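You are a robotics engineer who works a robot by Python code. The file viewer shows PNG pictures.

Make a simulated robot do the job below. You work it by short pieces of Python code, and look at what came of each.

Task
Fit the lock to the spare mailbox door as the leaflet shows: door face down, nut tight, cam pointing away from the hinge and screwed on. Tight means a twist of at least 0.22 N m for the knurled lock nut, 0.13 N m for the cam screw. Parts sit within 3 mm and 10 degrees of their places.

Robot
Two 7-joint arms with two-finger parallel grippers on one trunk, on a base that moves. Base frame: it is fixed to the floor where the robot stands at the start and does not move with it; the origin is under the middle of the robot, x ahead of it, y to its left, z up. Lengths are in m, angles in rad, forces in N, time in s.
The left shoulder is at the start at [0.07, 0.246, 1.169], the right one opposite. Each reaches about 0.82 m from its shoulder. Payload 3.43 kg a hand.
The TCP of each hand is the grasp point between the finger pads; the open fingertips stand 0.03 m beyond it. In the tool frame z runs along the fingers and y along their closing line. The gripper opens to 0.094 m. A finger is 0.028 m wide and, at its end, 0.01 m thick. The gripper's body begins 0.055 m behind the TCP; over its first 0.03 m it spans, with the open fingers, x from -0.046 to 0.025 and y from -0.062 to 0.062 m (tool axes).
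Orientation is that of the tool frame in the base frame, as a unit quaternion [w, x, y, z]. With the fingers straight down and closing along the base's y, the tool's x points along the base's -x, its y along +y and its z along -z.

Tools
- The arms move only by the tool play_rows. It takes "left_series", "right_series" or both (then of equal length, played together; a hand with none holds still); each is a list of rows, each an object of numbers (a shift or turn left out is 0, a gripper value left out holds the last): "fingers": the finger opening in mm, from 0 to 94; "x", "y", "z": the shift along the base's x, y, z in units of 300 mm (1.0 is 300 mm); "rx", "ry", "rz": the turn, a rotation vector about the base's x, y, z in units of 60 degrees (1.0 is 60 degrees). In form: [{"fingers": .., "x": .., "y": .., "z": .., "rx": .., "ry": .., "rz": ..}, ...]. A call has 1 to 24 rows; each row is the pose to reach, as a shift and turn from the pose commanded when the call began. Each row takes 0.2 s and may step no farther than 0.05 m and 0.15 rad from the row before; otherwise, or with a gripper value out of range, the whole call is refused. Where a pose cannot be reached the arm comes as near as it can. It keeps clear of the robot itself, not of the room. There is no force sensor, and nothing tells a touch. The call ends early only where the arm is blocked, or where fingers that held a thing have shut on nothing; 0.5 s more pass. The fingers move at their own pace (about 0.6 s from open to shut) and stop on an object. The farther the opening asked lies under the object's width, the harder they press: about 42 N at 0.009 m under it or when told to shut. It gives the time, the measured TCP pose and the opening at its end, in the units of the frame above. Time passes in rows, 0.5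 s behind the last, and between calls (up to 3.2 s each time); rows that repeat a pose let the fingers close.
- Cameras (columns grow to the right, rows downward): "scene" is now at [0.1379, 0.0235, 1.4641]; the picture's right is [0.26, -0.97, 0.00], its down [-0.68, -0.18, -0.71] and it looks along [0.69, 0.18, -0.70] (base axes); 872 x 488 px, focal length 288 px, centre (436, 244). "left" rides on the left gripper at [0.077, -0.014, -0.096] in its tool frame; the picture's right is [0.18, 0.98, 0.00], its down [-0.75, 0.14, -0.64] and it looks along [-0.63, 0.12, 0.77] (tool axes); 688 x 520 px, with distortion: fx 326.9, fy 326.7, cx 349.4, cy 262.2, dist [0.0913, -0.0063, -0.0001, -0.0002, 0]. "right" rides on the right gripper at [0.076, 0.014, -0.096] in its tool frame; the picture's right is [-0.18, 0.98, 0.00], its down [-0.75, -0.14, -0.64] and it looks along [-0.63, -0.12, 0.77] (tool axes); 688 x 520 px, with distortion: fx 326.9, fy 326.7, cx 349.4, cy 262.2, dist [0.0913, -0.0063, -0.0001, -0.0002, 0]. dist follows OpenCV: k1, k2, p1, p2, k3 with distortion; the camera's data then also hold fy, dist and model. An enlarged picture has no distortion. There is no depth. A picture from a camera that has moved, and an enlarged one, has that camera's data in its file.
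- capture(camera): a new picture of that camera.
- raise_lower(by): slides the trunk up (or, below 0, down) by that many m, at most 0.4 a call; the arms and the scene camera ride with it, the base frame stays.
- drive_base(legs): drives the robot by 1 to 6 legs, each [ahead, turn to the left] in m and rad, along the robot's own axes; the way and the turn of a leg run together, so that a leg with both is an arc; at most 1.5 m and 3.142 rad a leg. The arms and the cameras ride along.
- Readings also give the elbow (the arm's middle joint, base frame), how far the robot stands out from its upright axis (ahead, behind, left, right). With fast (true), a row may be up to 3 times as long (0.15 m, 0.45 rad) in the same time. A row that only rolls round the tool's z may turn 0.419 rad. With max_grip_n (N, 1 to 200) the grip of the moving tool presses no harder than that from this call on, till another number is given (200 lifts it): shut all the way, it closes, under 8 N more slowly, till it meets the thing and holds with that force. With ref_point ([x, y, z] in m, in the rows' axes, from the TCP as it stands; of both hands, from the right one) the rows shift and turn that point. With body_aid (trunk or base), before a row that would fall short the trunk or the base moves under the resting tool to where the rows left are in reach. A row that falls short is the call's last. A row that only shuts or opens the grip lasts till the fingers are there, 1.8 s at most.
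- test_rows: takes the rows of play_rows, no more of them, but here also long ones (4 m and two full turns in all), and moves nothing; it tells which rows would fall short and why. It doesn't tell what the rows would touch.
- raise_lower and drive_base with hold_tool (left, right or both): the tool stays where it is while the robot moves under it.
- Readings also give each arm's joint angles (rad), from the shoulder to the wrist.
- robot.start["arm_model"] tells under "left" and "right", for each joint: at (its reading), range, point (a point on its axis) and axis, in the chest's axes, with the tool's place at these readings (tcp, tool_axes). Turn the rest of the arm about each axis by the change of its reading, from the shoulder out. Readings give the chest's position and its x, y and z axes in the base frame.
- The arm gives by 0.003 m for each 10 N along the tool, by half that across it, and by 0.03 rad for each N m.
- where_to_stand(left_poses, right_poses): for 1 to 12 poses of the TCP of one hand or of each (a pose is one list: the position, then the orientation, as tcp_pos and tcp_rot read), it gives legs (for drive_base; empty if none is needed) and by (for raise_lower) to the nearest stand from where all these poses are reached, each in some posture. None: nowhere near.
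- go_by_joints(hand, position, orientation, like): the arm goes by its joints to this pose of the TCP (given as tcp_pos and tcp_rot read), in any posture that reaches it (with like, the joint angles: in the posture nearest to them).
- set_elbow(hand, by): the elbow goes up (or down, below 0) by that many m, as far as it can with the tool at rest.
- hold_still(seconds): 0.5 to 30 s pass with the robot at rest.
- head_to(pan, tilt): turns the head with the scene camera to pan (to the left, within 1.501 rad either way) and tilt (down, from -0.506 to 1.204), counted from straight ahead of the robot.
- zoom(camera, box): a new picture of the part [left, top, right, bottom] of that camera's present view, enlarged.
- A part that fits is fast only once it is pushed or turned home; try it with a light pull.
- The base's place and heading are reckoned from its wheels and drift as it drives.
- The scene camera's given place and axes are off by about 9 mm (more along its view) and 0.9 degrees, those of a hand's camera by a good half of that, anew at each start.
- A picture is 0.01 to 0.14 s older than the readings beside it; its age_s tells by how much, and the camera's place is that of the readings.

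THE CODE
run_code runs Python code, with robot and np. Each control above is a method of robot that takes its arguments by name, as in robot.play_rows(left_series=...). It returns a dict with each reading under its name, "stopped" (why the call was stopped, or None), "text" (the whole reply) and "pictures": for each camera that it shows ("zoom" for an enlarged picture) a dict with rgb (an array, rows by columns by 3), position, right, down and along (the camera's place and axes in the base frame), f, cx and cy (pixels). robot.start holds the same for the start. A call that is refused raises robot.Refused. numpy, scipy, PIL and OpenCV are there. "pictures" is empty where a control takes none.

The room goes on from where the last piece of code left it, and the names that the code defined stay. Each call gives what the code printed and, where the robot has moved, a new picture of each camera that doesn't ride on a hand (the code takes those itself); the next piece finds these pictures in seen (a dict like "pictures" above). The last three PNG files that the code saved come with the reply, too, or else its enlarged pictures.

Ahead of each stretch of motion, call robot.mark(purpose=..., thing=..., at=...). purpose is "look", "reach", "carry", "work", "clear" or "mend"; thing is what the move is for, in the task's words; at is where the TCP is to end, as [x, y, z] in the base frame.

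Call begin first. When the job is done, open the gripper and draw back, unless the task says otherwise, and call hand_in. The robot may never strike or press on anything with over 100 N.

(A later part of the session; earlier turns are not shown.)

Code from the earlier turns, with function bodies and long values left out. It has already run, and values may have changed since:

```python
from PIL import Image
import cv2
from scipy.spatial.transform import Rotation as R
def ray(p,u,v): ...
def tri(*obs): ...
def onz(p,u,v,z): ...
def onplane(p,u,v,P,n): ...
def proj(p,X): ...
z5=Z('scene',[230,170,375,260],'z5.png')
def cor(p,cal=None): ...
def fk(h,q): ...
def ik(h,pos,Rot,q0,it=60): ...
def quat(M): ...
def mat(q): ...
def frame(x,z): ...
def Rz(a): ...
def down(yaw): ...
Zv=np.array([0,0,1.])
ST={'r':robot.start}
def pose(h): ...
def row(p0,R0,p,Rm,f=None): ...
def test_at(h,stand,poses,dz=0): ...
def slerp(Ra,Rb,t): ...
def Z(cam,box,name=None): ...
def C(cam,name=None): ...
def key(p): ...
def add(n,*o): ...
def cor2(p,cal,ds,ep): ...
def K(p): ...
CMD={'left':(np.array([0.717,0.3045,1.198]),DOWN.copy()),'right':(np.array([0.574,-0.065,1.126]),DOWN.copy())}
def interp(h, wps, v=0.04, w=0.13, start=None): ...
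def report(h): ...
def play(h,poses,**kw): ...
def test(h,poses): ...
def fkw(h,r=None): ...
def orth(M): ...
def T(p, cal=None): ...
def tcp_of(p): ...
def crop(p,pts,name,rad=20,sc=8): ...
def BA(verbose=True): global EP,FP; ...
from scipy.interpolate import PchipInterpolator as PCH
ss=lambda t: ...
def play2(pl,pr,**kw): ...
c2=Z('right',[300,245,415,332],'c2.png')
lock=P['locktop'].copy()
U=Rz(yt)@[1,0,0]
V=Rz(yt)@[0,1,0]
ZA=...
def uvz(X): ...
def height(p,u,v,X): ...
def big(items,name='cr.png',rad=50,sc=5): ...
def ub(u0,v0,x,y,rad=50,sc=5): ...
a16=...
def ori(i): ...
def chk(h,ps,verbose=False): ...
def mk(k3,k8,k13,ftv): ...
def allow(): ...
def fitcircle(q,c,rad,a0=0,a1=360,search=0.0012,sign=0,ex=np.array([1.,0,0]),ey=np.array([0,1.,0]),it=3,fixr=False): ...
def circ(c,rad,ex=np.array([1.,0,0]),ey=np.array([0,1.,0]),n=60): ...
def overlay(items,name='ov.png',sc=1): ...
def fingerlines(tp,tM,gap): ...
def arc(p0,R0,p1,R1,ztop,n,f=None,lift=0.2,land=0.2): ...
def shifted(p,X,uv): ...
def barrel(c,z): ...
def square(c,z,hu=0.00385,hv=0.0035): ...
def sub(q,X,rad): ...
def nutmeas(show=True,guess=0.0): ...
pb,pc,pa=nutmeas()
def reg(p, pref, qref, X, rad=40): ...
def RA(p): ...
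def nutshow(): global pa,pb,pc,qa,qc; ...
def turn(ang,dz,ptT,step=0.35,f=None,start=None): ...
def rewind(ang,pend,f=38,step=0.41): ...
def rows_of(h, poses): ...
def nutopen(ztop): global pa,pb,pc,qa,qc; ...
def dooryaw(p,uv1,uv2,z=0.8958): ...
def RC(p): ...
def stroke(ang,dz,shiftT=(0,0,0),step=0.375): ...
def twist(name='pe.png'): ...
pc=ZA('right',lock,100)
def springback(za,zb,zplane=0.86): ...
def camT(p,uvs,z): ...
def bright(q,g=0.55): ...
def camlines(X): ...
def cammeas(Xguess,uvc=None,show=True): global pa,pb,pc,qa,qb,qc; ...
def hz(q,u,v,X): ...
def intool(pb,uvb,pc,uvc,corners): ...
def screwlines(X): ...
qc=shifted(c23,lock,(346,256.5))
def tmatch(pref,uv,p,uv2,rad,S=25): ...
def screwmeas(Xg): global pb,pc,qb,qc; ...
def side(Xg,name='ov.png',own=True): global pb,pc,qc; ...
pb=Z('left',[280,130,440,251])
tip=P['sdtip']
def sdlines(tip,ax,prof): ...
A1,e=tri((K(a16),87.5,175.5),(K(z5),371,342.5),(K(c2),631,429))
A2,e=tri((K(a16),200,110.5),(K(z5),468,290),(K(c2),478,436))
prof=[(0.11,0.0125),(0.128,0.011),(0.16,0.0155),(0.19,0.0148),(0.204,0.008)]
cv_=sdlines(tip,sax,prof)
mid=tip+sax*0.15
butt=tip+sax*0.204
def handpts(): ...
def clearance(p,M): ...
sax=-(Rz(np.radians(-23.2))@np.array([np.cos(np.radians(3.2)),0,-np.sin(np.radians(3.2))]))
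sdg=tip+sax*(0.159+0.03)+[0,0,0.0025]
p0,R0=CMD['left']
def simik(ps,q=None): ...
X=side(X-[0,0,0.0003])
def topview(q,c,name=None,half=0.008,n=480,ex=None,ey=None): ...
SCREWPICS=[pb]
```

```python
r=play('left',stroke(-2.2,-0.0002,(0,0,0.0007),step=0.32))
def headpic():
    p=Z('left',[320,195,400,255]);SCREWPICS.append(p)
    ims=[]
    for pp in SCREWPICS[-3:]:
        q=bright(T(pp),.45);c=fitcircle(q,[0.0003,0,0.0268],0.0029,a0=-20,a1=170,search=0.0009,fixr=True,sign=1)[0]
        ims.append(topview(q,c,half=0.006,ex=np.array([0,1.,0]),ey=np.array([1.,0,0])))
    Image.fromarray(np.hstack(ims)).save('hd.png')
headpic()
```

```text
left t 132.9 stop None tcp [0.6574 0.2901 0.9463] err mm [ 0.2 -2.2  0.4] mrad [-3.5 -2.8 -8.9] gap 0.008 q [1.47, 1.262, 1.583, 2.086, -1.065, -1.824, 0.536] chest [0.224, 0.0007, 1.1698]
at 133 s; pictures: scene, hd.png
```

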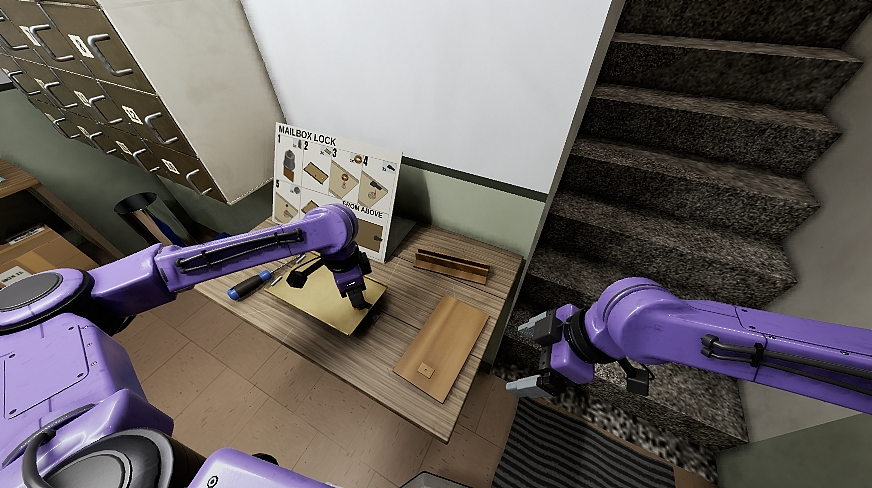

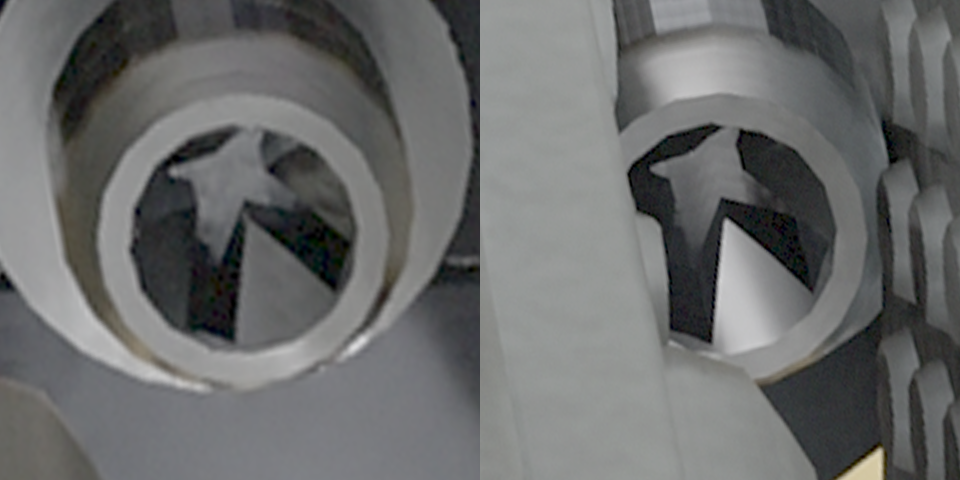

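```python
r=play('left',turn(-0.93,-0.0001,np.zeros(3),0.24))
X=side(X-[0,0,0.0003]);headpic()
```

```text
left t 134.2 stop None tcp [0.6551 0.2916 0.9465] err mm [-2.1 -0.7  0.7] mrad [-3.1 -2.5 -1.9] gap 0.008 q [1.435, 1.264, 1.625, 2.089, -1.065, -1.84, -0.379] chest [0.2244, 0.0024, 1.1672]
match 9.7 5.1 0.98; match 1.3 -0.5 0.96; 
head top rel lock [ 0.1321 -0.0016  5.1138] cmd 4.778312772784843
at 134 s; pictures: scene, ov.png, hd.png
```

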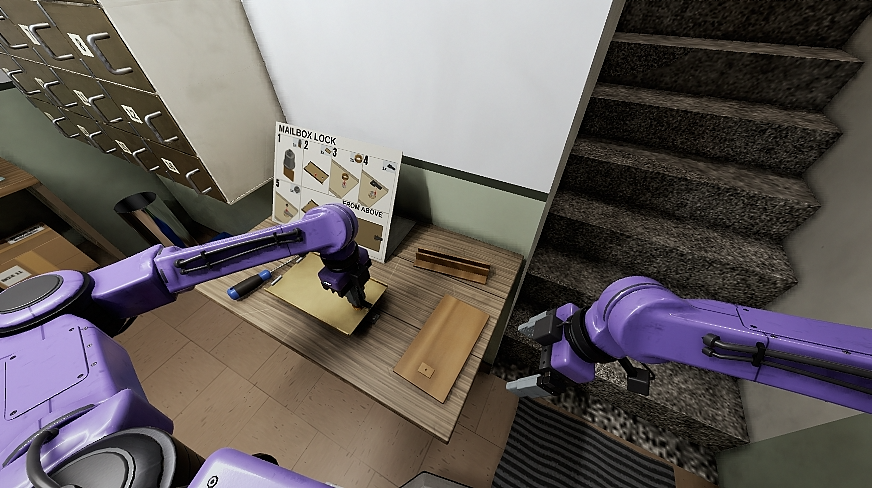

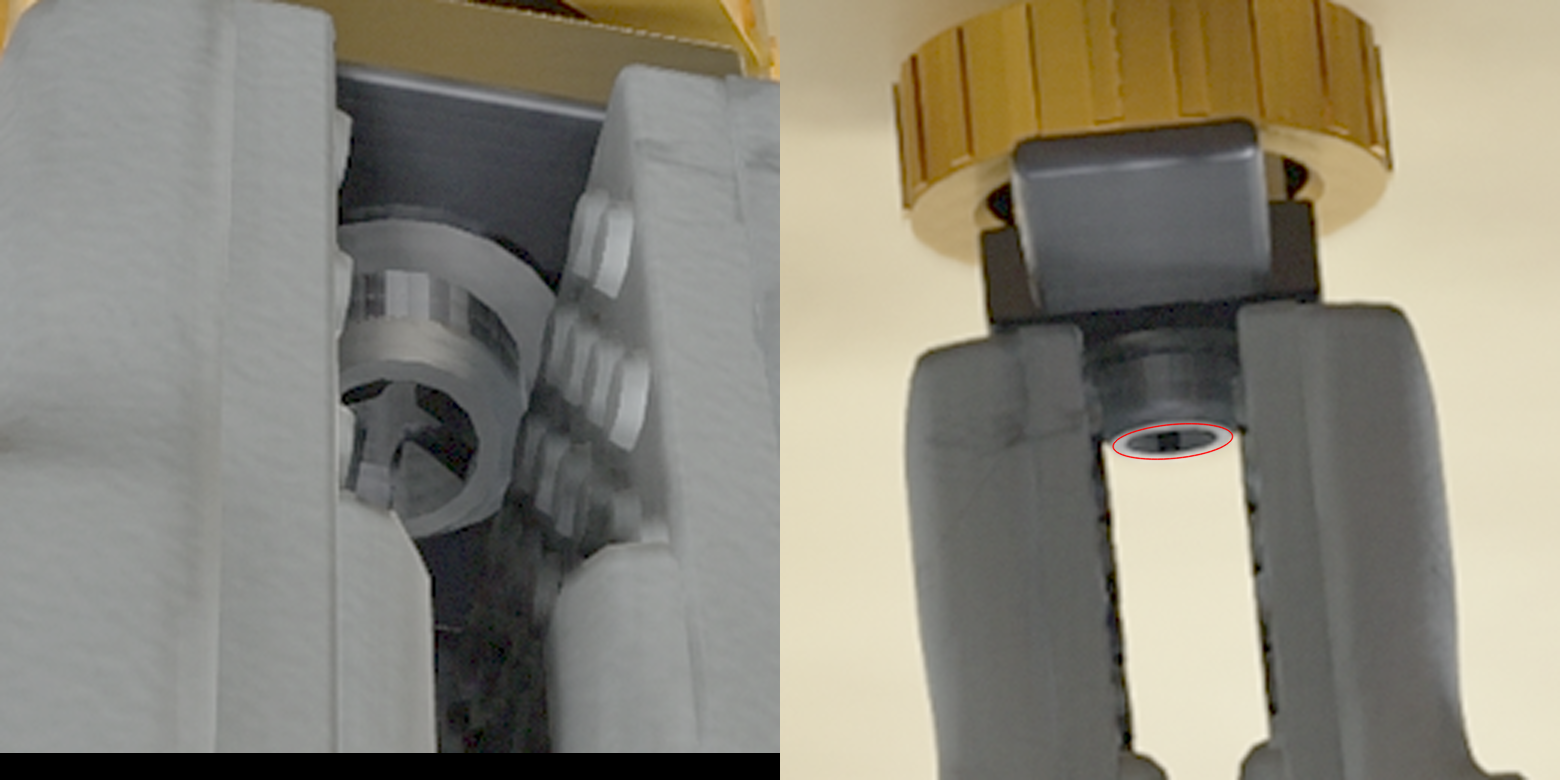

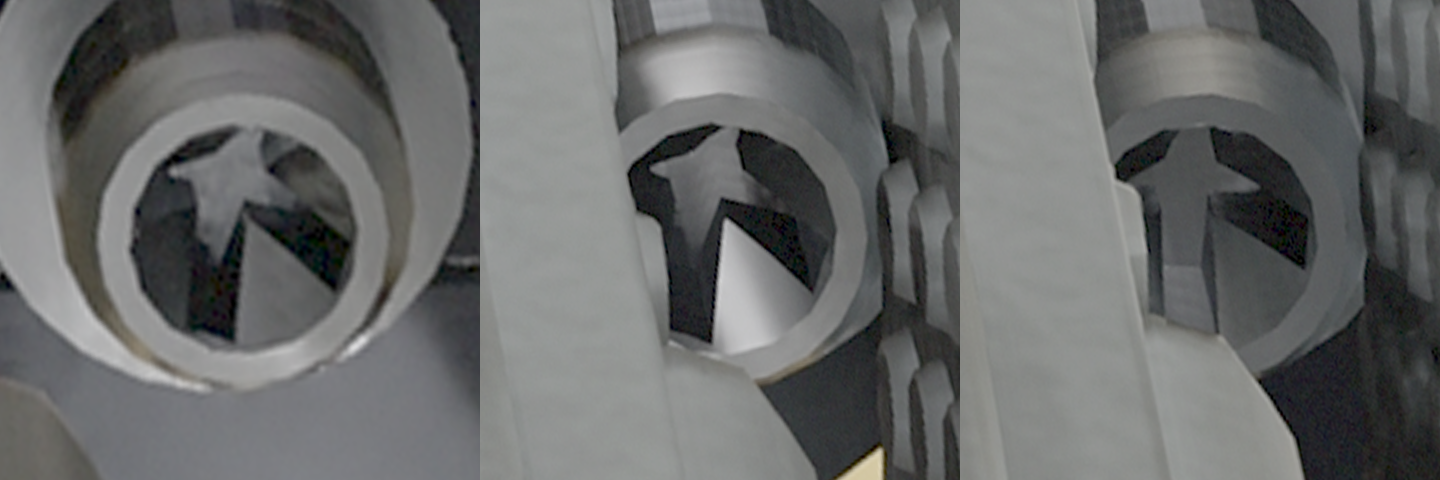

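```python
SCREWCMD=(CMD['left'][0].copy(),CMD['left'][1].copy());pcSeat=pc;qcSeat=qc;XSeat=X.copy()
p0,R0=CMD['left']
Rs=frame(-Zv,-sax);pre=sdg+sax*0.012+[0,0,0.028]
Rv=frame(sax,-Zv);dy=R.from_matrix(Rv@R0.T).as_rotvec()[2];tl=R.from_matrix(Rs@Rv.T).as_rotvec();print(dy)
n=22
fp_=PCH([0,3,11,17,n],np.array([p0,p0+[0,0.006,.03],[0.665,0.47,1.0],[0.618,0.595,0.965],pre]))
ft=PCH([0,5,8,11,20,n],[0,0,0.09,0.27,0.95,1]);fy=PCH([0,1,3,9,14,n],[0,0.02,0.18,0.74,1,1])
ps=[(p0,R0,18)]+[(fp_(i),R.from_rotvec(tl*ft(i)).as_matrix()@Rz(dy*fy(i))@R0,18 if i<4 else 56) for i in range(1,n+1)]
print([min(clearance(p,M).values()) for p,M,_ in ps])
if chk('left',ps):
    robot.mark(purpose='reach',thing='screwdriver',at=sdg.tolist())
    r=play('left',ps);allow()
    l6=C('left','l6.png');tp,tM=tcp_of(l6);print(tp-CMD['left'][0],R.from_matrix(tM@Rs.T).as_rotvec())
    a23=ZA('scene',sdg-sax*0.03,146)
    overlay([(K(a23),fingerlines(tp,tM,0.056)+sdlines(tip,sax,prof))],'ov.png',1.5)
```

```text
1.3737431765491188
[0.0558, 0.0677, 0.0784, 0.0858, 0.0907, 0.0953, 0.0985, 0.1003, 0.1017, 0.1027, 0.1033, 0.104, 0.1037, 0.1014, 0.0971, 0.0841, 0.0599, 0.0598, 0.0569, 0.0467, 0.0455, 0.0413, 0.0258]
max step 0.028 max turn 0.146 wrist dist 0.366 0.525
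every row is in reach
left t 139.5 stop None tcp [0.6037 0.6138 0.9094] err mm [-0.4 -0.8  1.7] mrad [ 3.2  1.3 -2.7] gap 0.0558 q [2.433, 2.316, 0.7, 1.358, -0.094, -1.244, -1.478] chest [0.2254, 0.0026, 1.1698]
["left joints allow a turn about the tool's z of: [1.745, -5.061]"]
[ 0.001  -0.0001  0.0018] [ 0.006   0.0025 -0.0016]
at 139 s; pictures: scene, l6.png, ov.png
```

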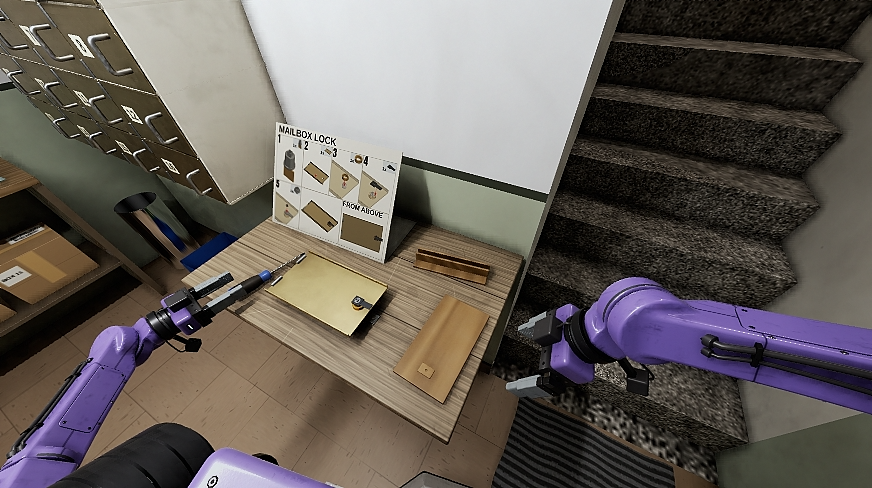

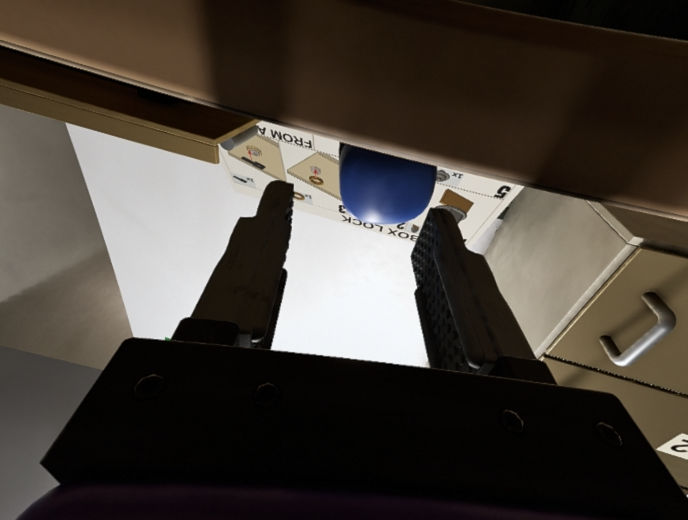

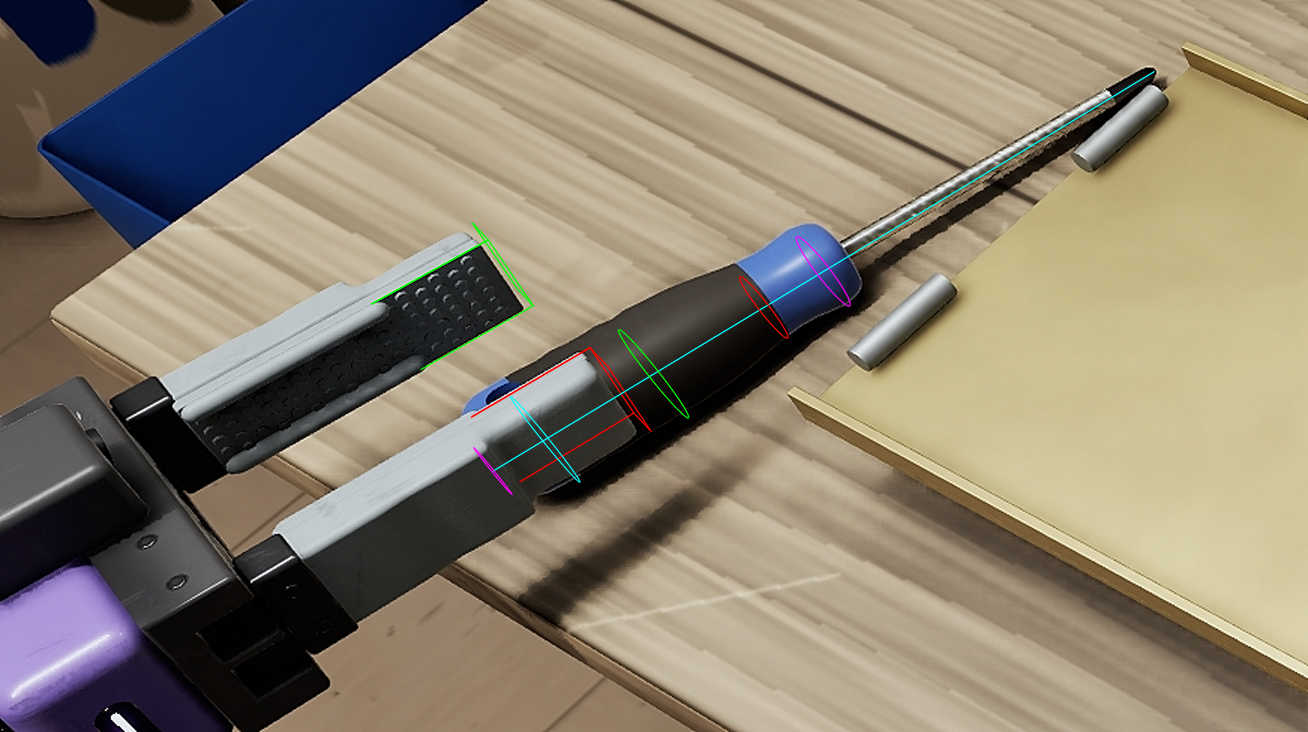

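```python
b22=Z('left',[250,90,490,271])
edge=np.array([U*0.4395+V*v+[0,0,0.86] for v in np.linspace(0.68,0.8,10)])
overlay([(bright(K(b22)),sdlines(tip,sax,[(0.16,0.0155),(0.19,0.0148),(0.197,0.0138),(0.204,0.008)])+[edge])],'ov.png',1.5)
a24=ZA('scene',tip+sax*0.01,40,'a24.png')
```

```text
at 139 s; pictures: ov.png, a24.png
```

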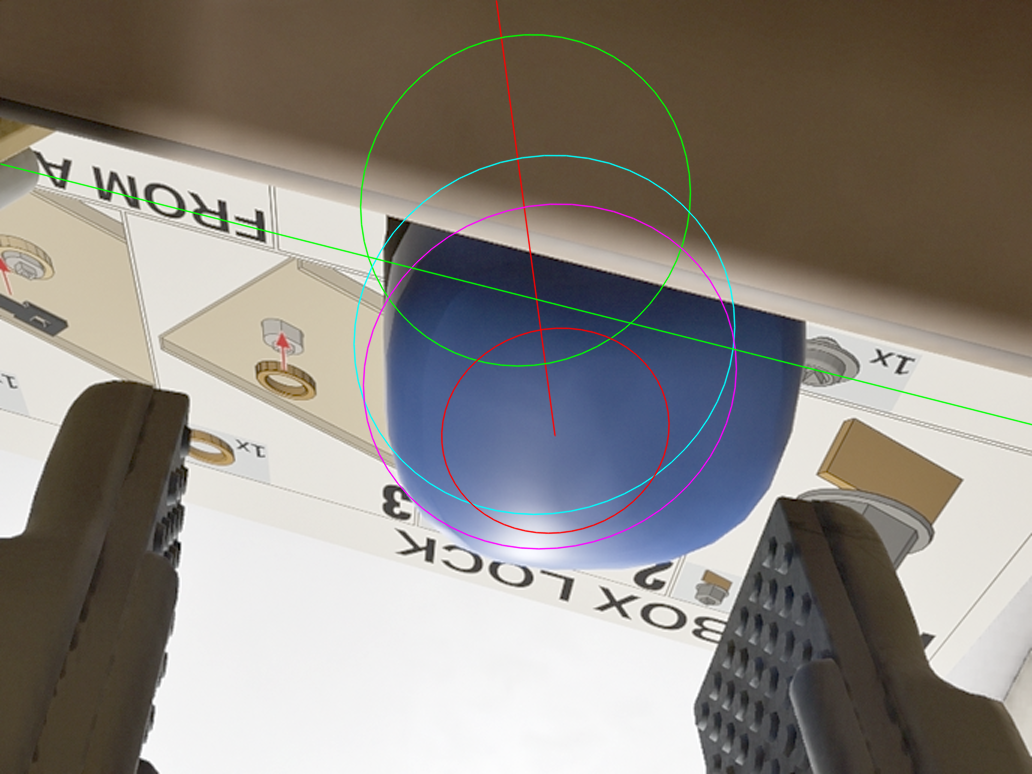

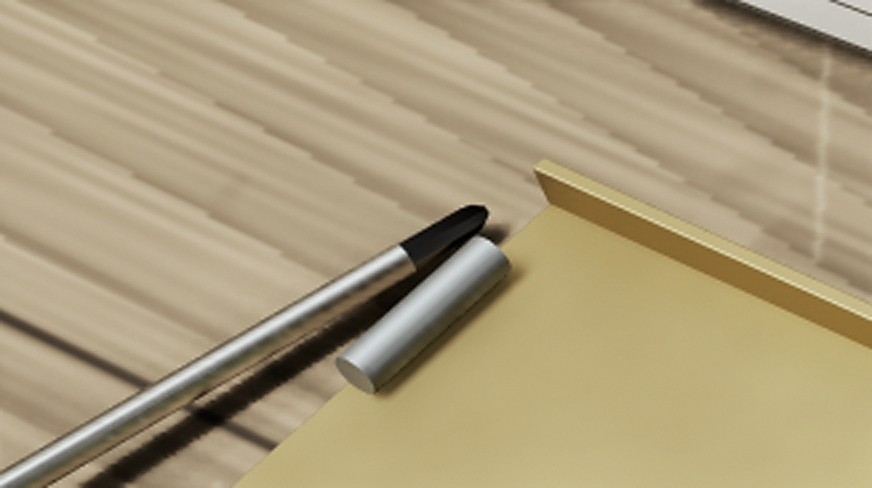

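```python
Rs=Rz(np.radians(-0.6))@Rs
sdg2=sdg+Rs[:,1]*0.003+[0,0,-0.002]
p0,R0=CMD['left']
ps=[(p0+(sdg2-p0)*t,Rs,50) for t in (0.35,0.7,0.92,1)]+[(sdg2,Rs,0)]
r=play('left',ps,max_grip_n=200)
SDCMD=(sdg2.copy(),Rs.copy())
l7=C('left','l7.png');tp,tM=tcp_of(l7);print(tp-CMD['left'][0],R.from_matrix(tM@Rs.T).as_rotvec())
a25=ZA('scene',sdg-sax*0.03,146)
overlay([(K(a25),fingerlines(tp,tM,r['left_finger_gap'])+sdlines(tip,sax,prof)[:1]+[np.array([tp,tp+tM[:,2]*0.19])])],'ov.png',1.5)
```

```text
left t 141.5 stop None tcp [0.6167 0.6125 0.8766] err mm [ 0.4 -0.1 -0.4] mrad [3.9 5.5 2. ] gap 0.0324 q [2.552, 2.304, 0.576, 1.244, -0.084, -1.278, -1.531] chest [0.2253, 0.0025, 1.1698]
[-0.0002  0.0001  0.0002] [0.0041 0.0068 0.0005]
at 142 s; pictures: scene, l7.png, ov.png
```

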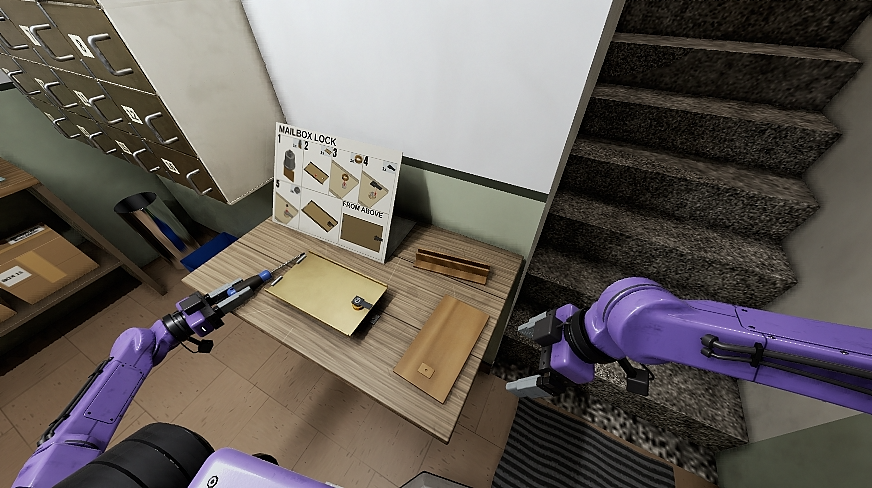

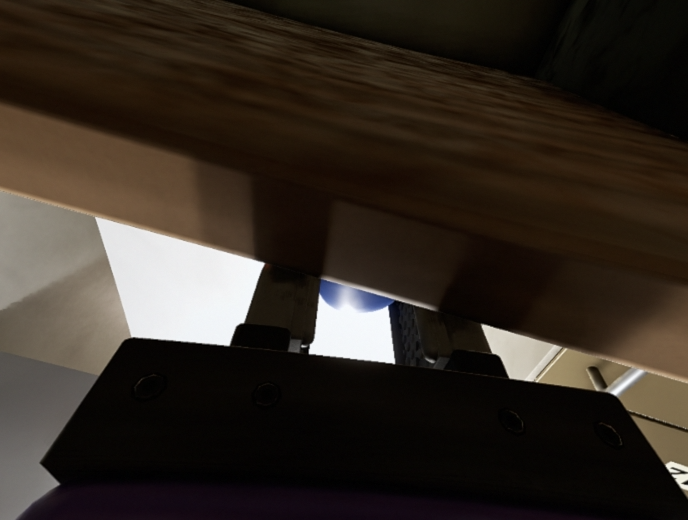

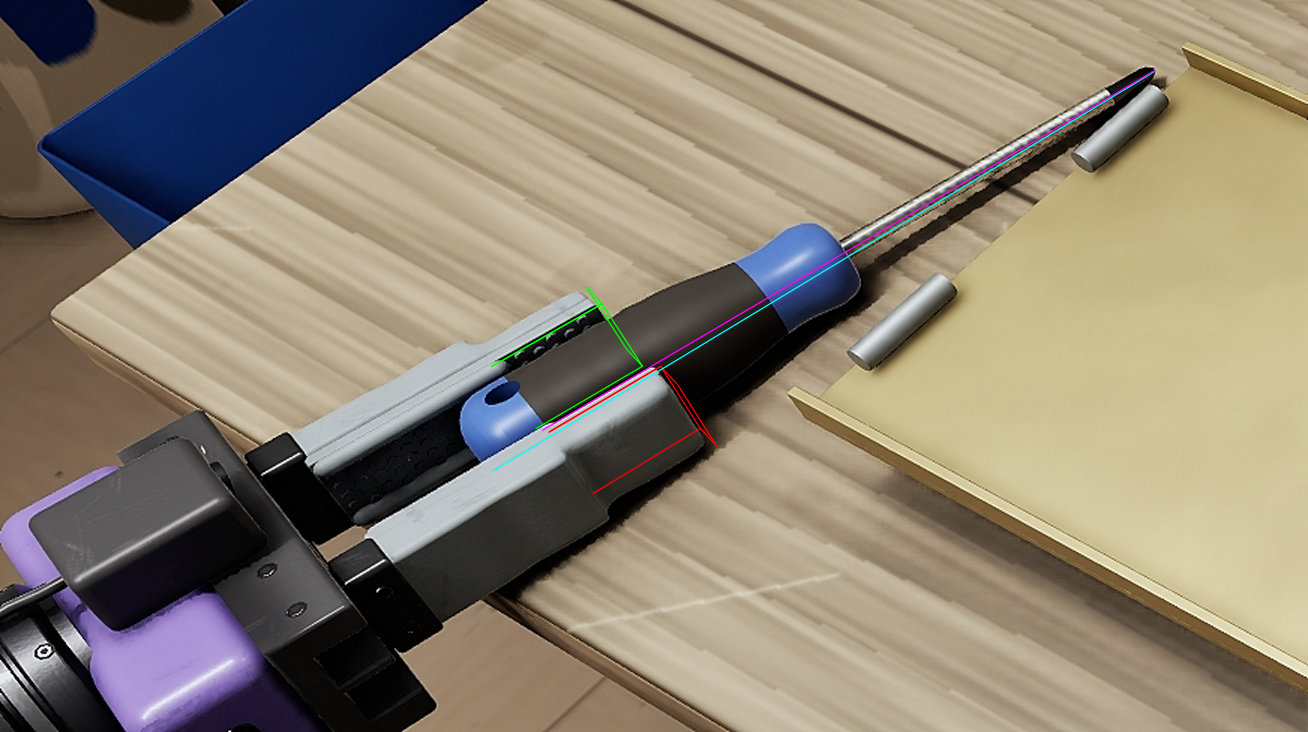

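```python
tipT=np.array([0,0,0.192])
p0,R0=CMD['left'];t0=p0+R0@tipT;R1=down(np.radians(-12))
t1=np.array([0.6571,0.2922,lock[2]+0.0051+0.014])
n=20
ftip=PCH([0,3,8,14,n],np.array([t0,t0+[0,0,.05],[0.765,0.47,0.955],[0.69,0.345,0.955],t1]));fr=PCH([0,2,4,17,n],[0,0,0.07,0.93,1])
ps=[]
for i in range(1,n+1):
    M=slerp(R0,R1,float(fr(i)));ps.append((ftip(i)-M@tipT,M,None))
SDPATH=list(ps)
print([min(clearance(p,M).values()) for p,M,_ in ps])
if chk('left',ps):
    robot.mark(purpose='carry',thing='screwdriver',at=[0.657,0.292,1.108])
    r=play('left',ps);allow()
    l8=C('left');tp,tM=tcp_of(l8);print(tp-CMD['left'][0],R.from_matrix(tM@R1.T).as_rotvec())
    b23=ZA('left',lock+[0,0,.02],80,'b23.png',l8);c24=ZA('right',lock,80,'c24.png');a26=ZA('scene',lock,100,'a26.png')
```

```text
[0.0146, 0.0318, 0.0349, 0.0455, 0.0516, 0.0719, 0.1073, 0.1414, 0.1746, 0.197, 0.2115, 0.2241, 0.2344, 0.2423, 0.2472, 0.2487, 0.2474, 0.2444, 0.2403, 0.2355]
max step 0.035 max turn 0.123 wrist dist 0.326 0.534
every row is in reach
left t 146.0 stop None tcp [0.6571 0.2903 1.1269] err mm [ 0.  -1.9  1.4] mrad [ 5.8 -2.6 -3. ] gap 0.0324 q [1.602, 1.157, 1.976, 1.979, -0.342, -2.573, 1.681] chest [0.2266, 0.0007, 1.1681]
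["left joints allow a turn about the tool's z of: [4.887, -1.571]"]
[-0.0004  0.0005  0.0013] [ 0.004  -0.0037 -0.0036]
at 146 s; pictures: scene, b23.png, c24.png, a26.png
```

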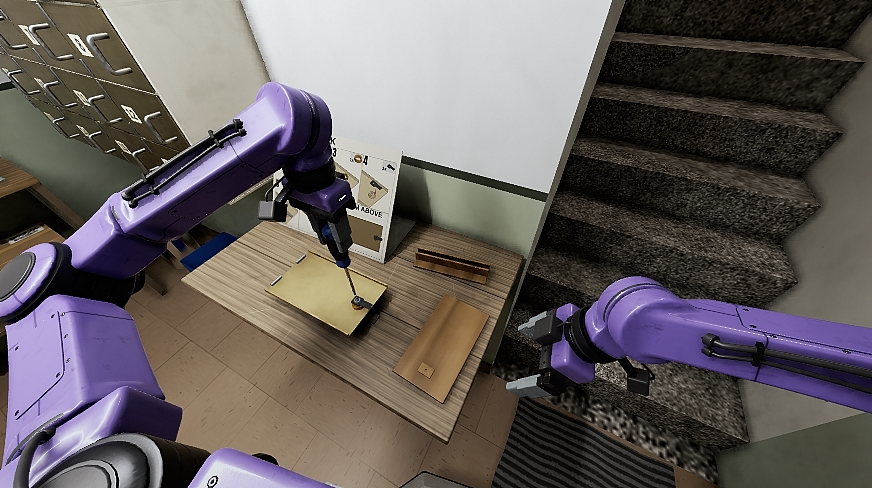

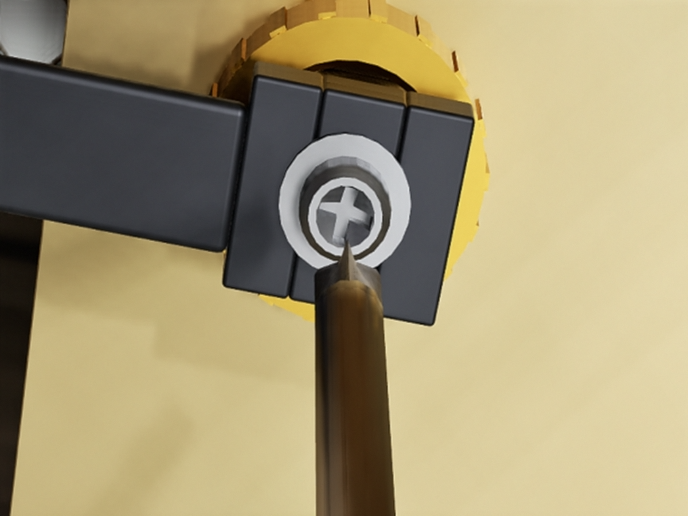

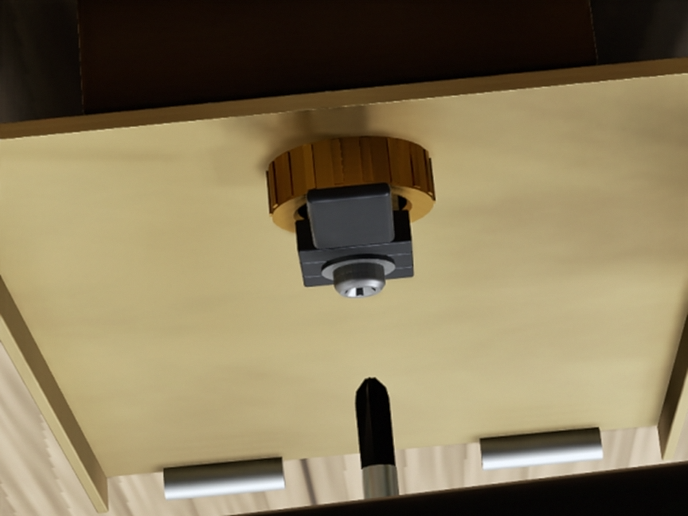

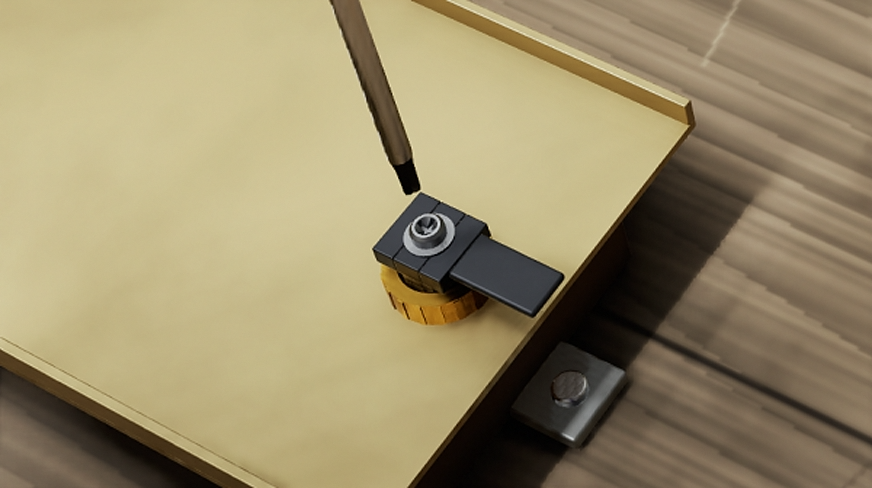

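```python
head=lock+[0,0,0.0051]
qb=shifted(b23,head,(345.5,213.5));qc=shifted(c24,head,(360.5,291));qa=shifted(a26,head,(426.5,224.5))
X,e=tri((qc,371,378),(qa,412.5,191));print(uvz(X-head)*1e3,e,proj(qb,X))
X2,e=tri((qc,379,468),(qa,402,157),(qb,349,311));print(uvz(X2-head)*1e3,e)
big([(bright(b23,.6),346,250)],'cr.png',rad=90,sc=5)
big([(bright(c24,.35),374,420),(bright(a26,.35),410,185)],'cr2.png',rad=55,sc=6)
```

```text
[-0.4566  0.0533 15.8441] [0.0001, 0.0001] [[348.5152 256.6418]]
[-0.3977 -0.3554 31.6462] [0.0003, 0.0005, 0.0003]
at 146 s; pictures: cr.png, cr2.png
```

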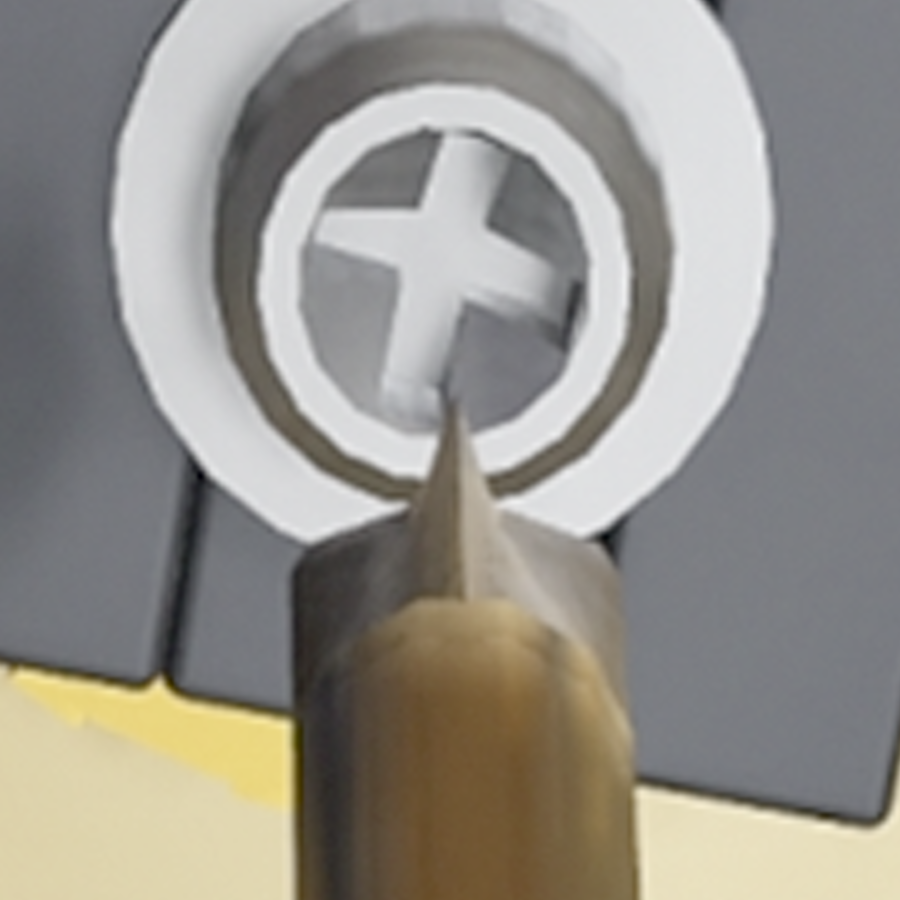

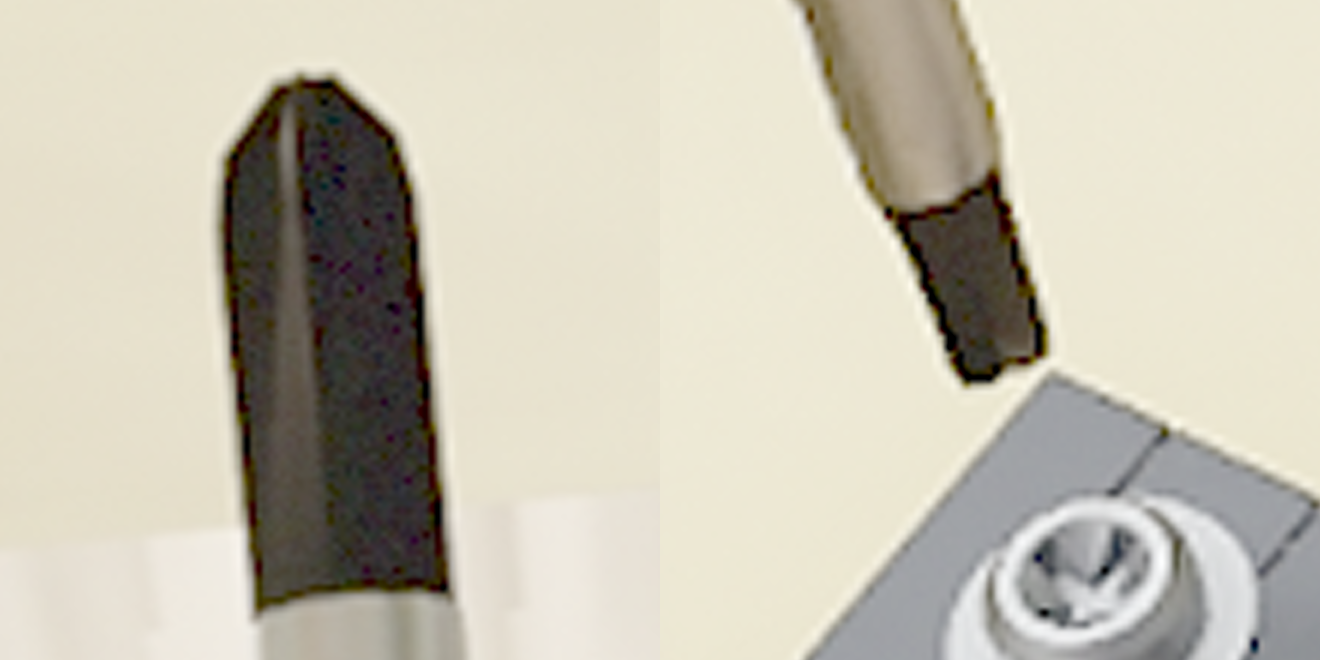

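```python
p0,R0=CMD['left'];R1=Rz(np.radians(-17))@R0;d=(head-X)+[0,0,0.0018]
ps=[(p0+d*t,slerp(R0,R1,min(1,t*1.1)),None) for t in (0.3,0.62,0.87,1)]
r=play('left',ps)
def drv(Xg):
    global pb,pc,pa,qa,qb,qc
    lf=C('left');pb=ZA('left',lock+[0,0,.008],80,None,lf);pc=ZA('right',lock,80);pa=ZA('scene',lock,100)
    qc=shifted(pc,tailc2,tmatch(c24,(348,190),pc,proj(K(pc),tailc2)[0],(95,30)))
    qa=shifted(pa,taila2,tmatch(a26,(470,295),pa,proj(K(pa),taila2)[0],(100,35)))
    qb=K(pb);wc=fitcircle(qb,head-[0,0,0.0042],0.0066,search=0.003,sign=-1,it=5,fixr=True);qb['position']=qb['position']-(wc[0]-head+[0,0,0.0042])
    uc=tmatch(c24,(379,462),pc,proj(qc,Xg+dX)[0]+[0,-6],(26,22))+[0,6];ua=tmatch(a26,(401,154),pa,proj(qa,Xg+dX)[0]+[-1,-3],(9,14),12)+[1,3]
    Xc,e=tri((qc,*uc),(qa,*ua));Xt=Xc-dX;print('\ntip rel head',uvz(Xt-head)*1e3,e)
    cv_=[circ(head,0.0036),circ(Xt+[0,0,.0025],0.003),circ(Xc,0.003)]
    overlay([(sub(bright(qb,.7),head,100),cv_),(sub(bright(qc,.45),head+[0,0,.005],80),cv_),(sub(bright(qa,.45),head+[0,0,.005],70),cv_)],'ov.png',3)
    overlay([(sub(bright(qb,.7),head,100),[]),(sub(bright(qc,.45),head+[0,0,.005],80),[]),(sub(bright(qa,.45),head+[0,0,.005],70),[])],'ov2.png',3)
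    return Xt
tailc2=onz(qc,348,190,lock[2]);taila2=onz(qa,470,295,lock[2]);dX=tri((qc,379,468),(qa,402,157))[0]-X
X=drv(X+d)
```

```text
left t 147.1 stop None tcp [0.6565 0.291  1.1113] err mm [-1.  -1.1 -0.1] mrad [ 2.9 -4.9 -1.3] gap 0.0324 q [1.569, 1.175, 1.962, 2.002, -0.431, -2.487, 1.316] chest [0.2252, 0.0014, 1.17]
match 9.3 5.1 0.99; match -2.5 -4.6 0.97; match -2.4 -5.4 0.98; match 0.6 4.2 0.82; 
tip rel head [-0.0044 -0.0732  0.6253] [0.0004, 0.0004]
at 147 s; pictures: scene, ov.png, ov2.png
```

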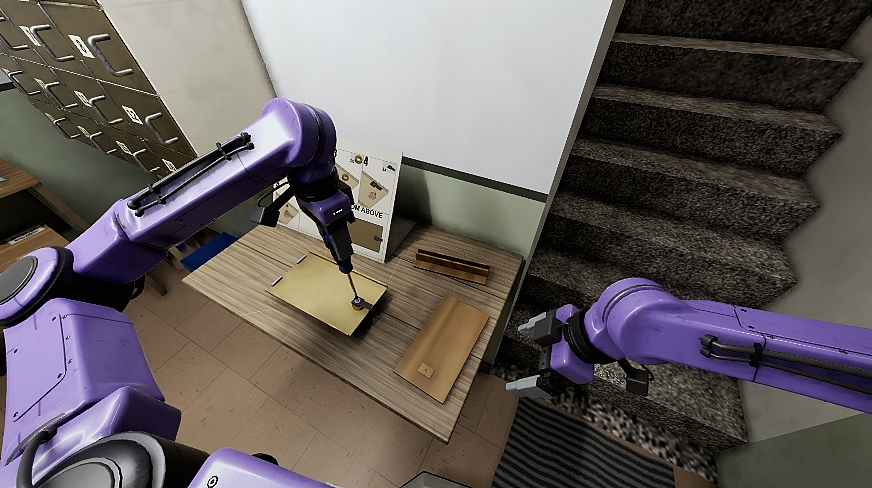

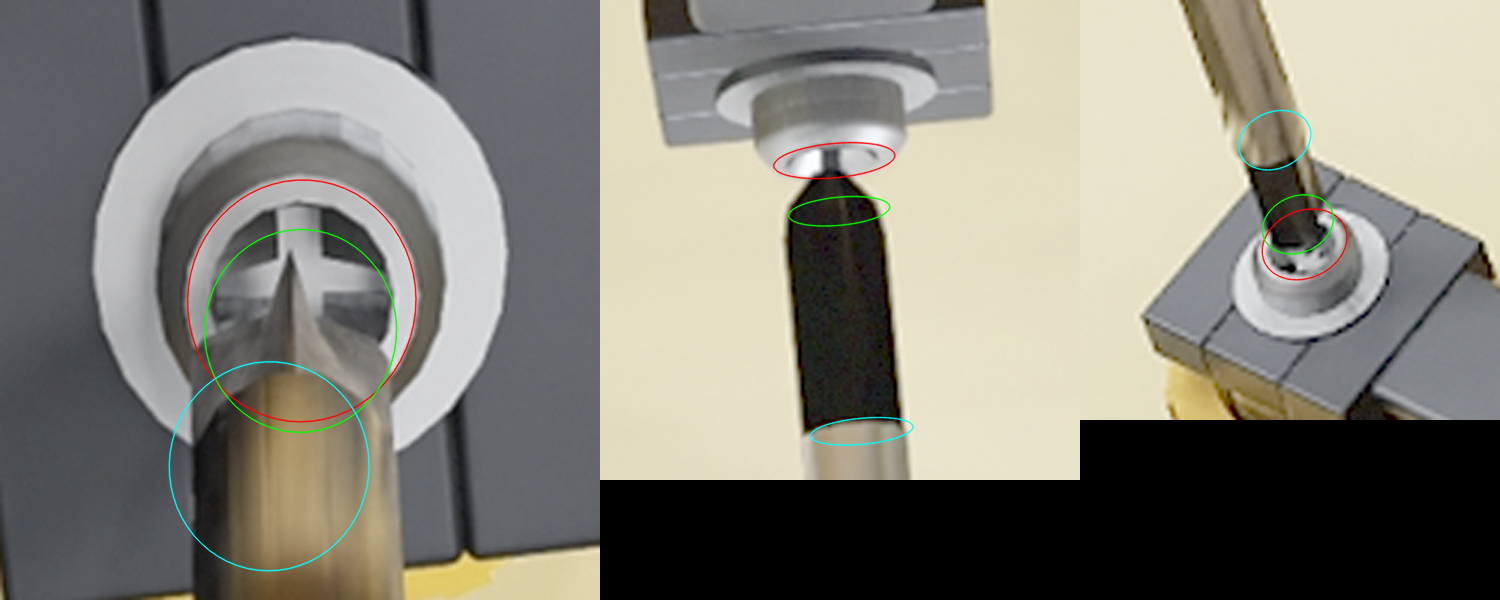

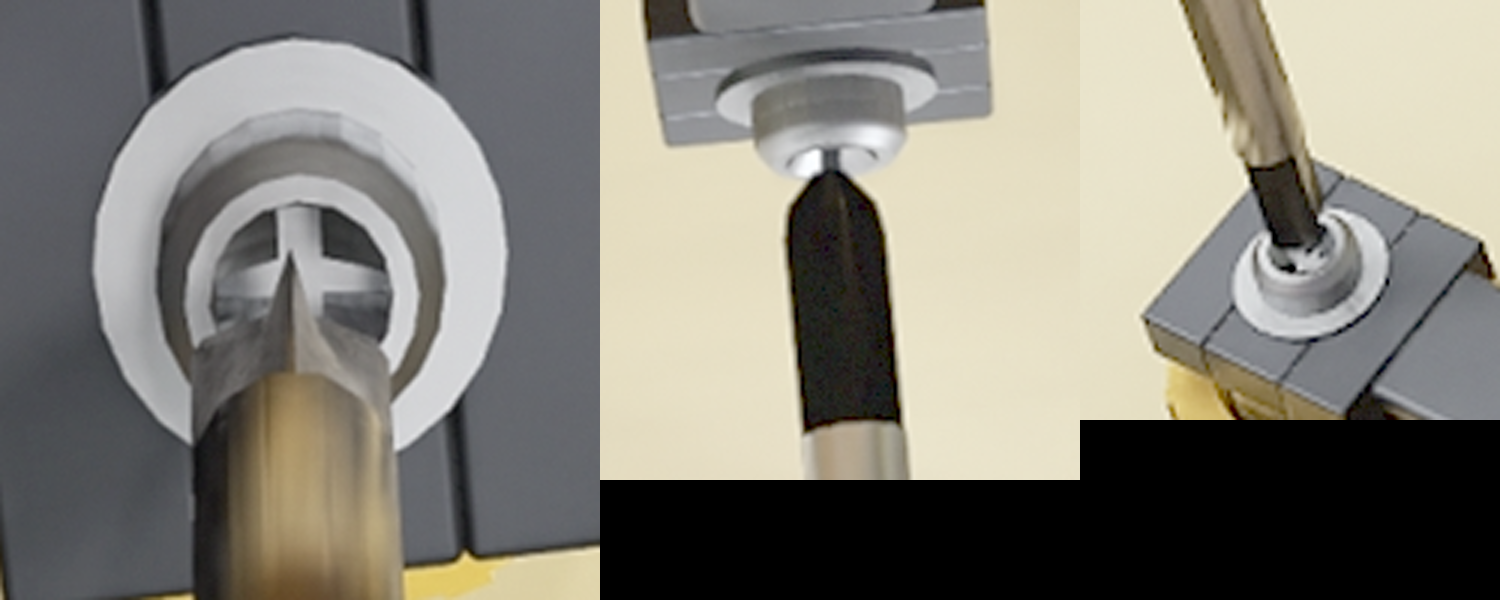

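```python
p0,R0=CMD['left'];DZ=p0[2]-(X-head)[2]
robot.mark(purpose='work',thing='cam screw',at=[float(p0[0]),float(p0[1]),1.107])
r=play('left',[(p0+V*0.0002+[0,0,-z],R0,None) for z in (0.0015,0.003,0.005,0.007)])
X=drv(X-[0,0,0.0035]);print('cmd',(CMD['left'][0][2]-DZ)*1e3)
_=twist(None)
```

```text
left t 148.2 stop None tcp [0.6562 0.2913 1.1069] err mm [-1.4 -1.   2.5] mrad [ 0.4 -6.3  0.7] gap 0.0324 q [1.553, 1.182, 1.965, 2.005, -0.452, -2.471, 1.3] chest [0.2236, 0.0003, 1.1708]
match 9.0 4.3 0.96; match -2.8 -4.0 0.98; match -0.3 0.3 0.98; match -3.1 2.4 0.8; 
tip rel head [-0.3256  0.5621 -3.2059] [0.0004, 0.0004]
cmd -6.37472283813989
yaw lag mrad [0.7 1.2 1.9] mean 1.2
at 148 s; pictures: scene, ov.png, ov2.png
```

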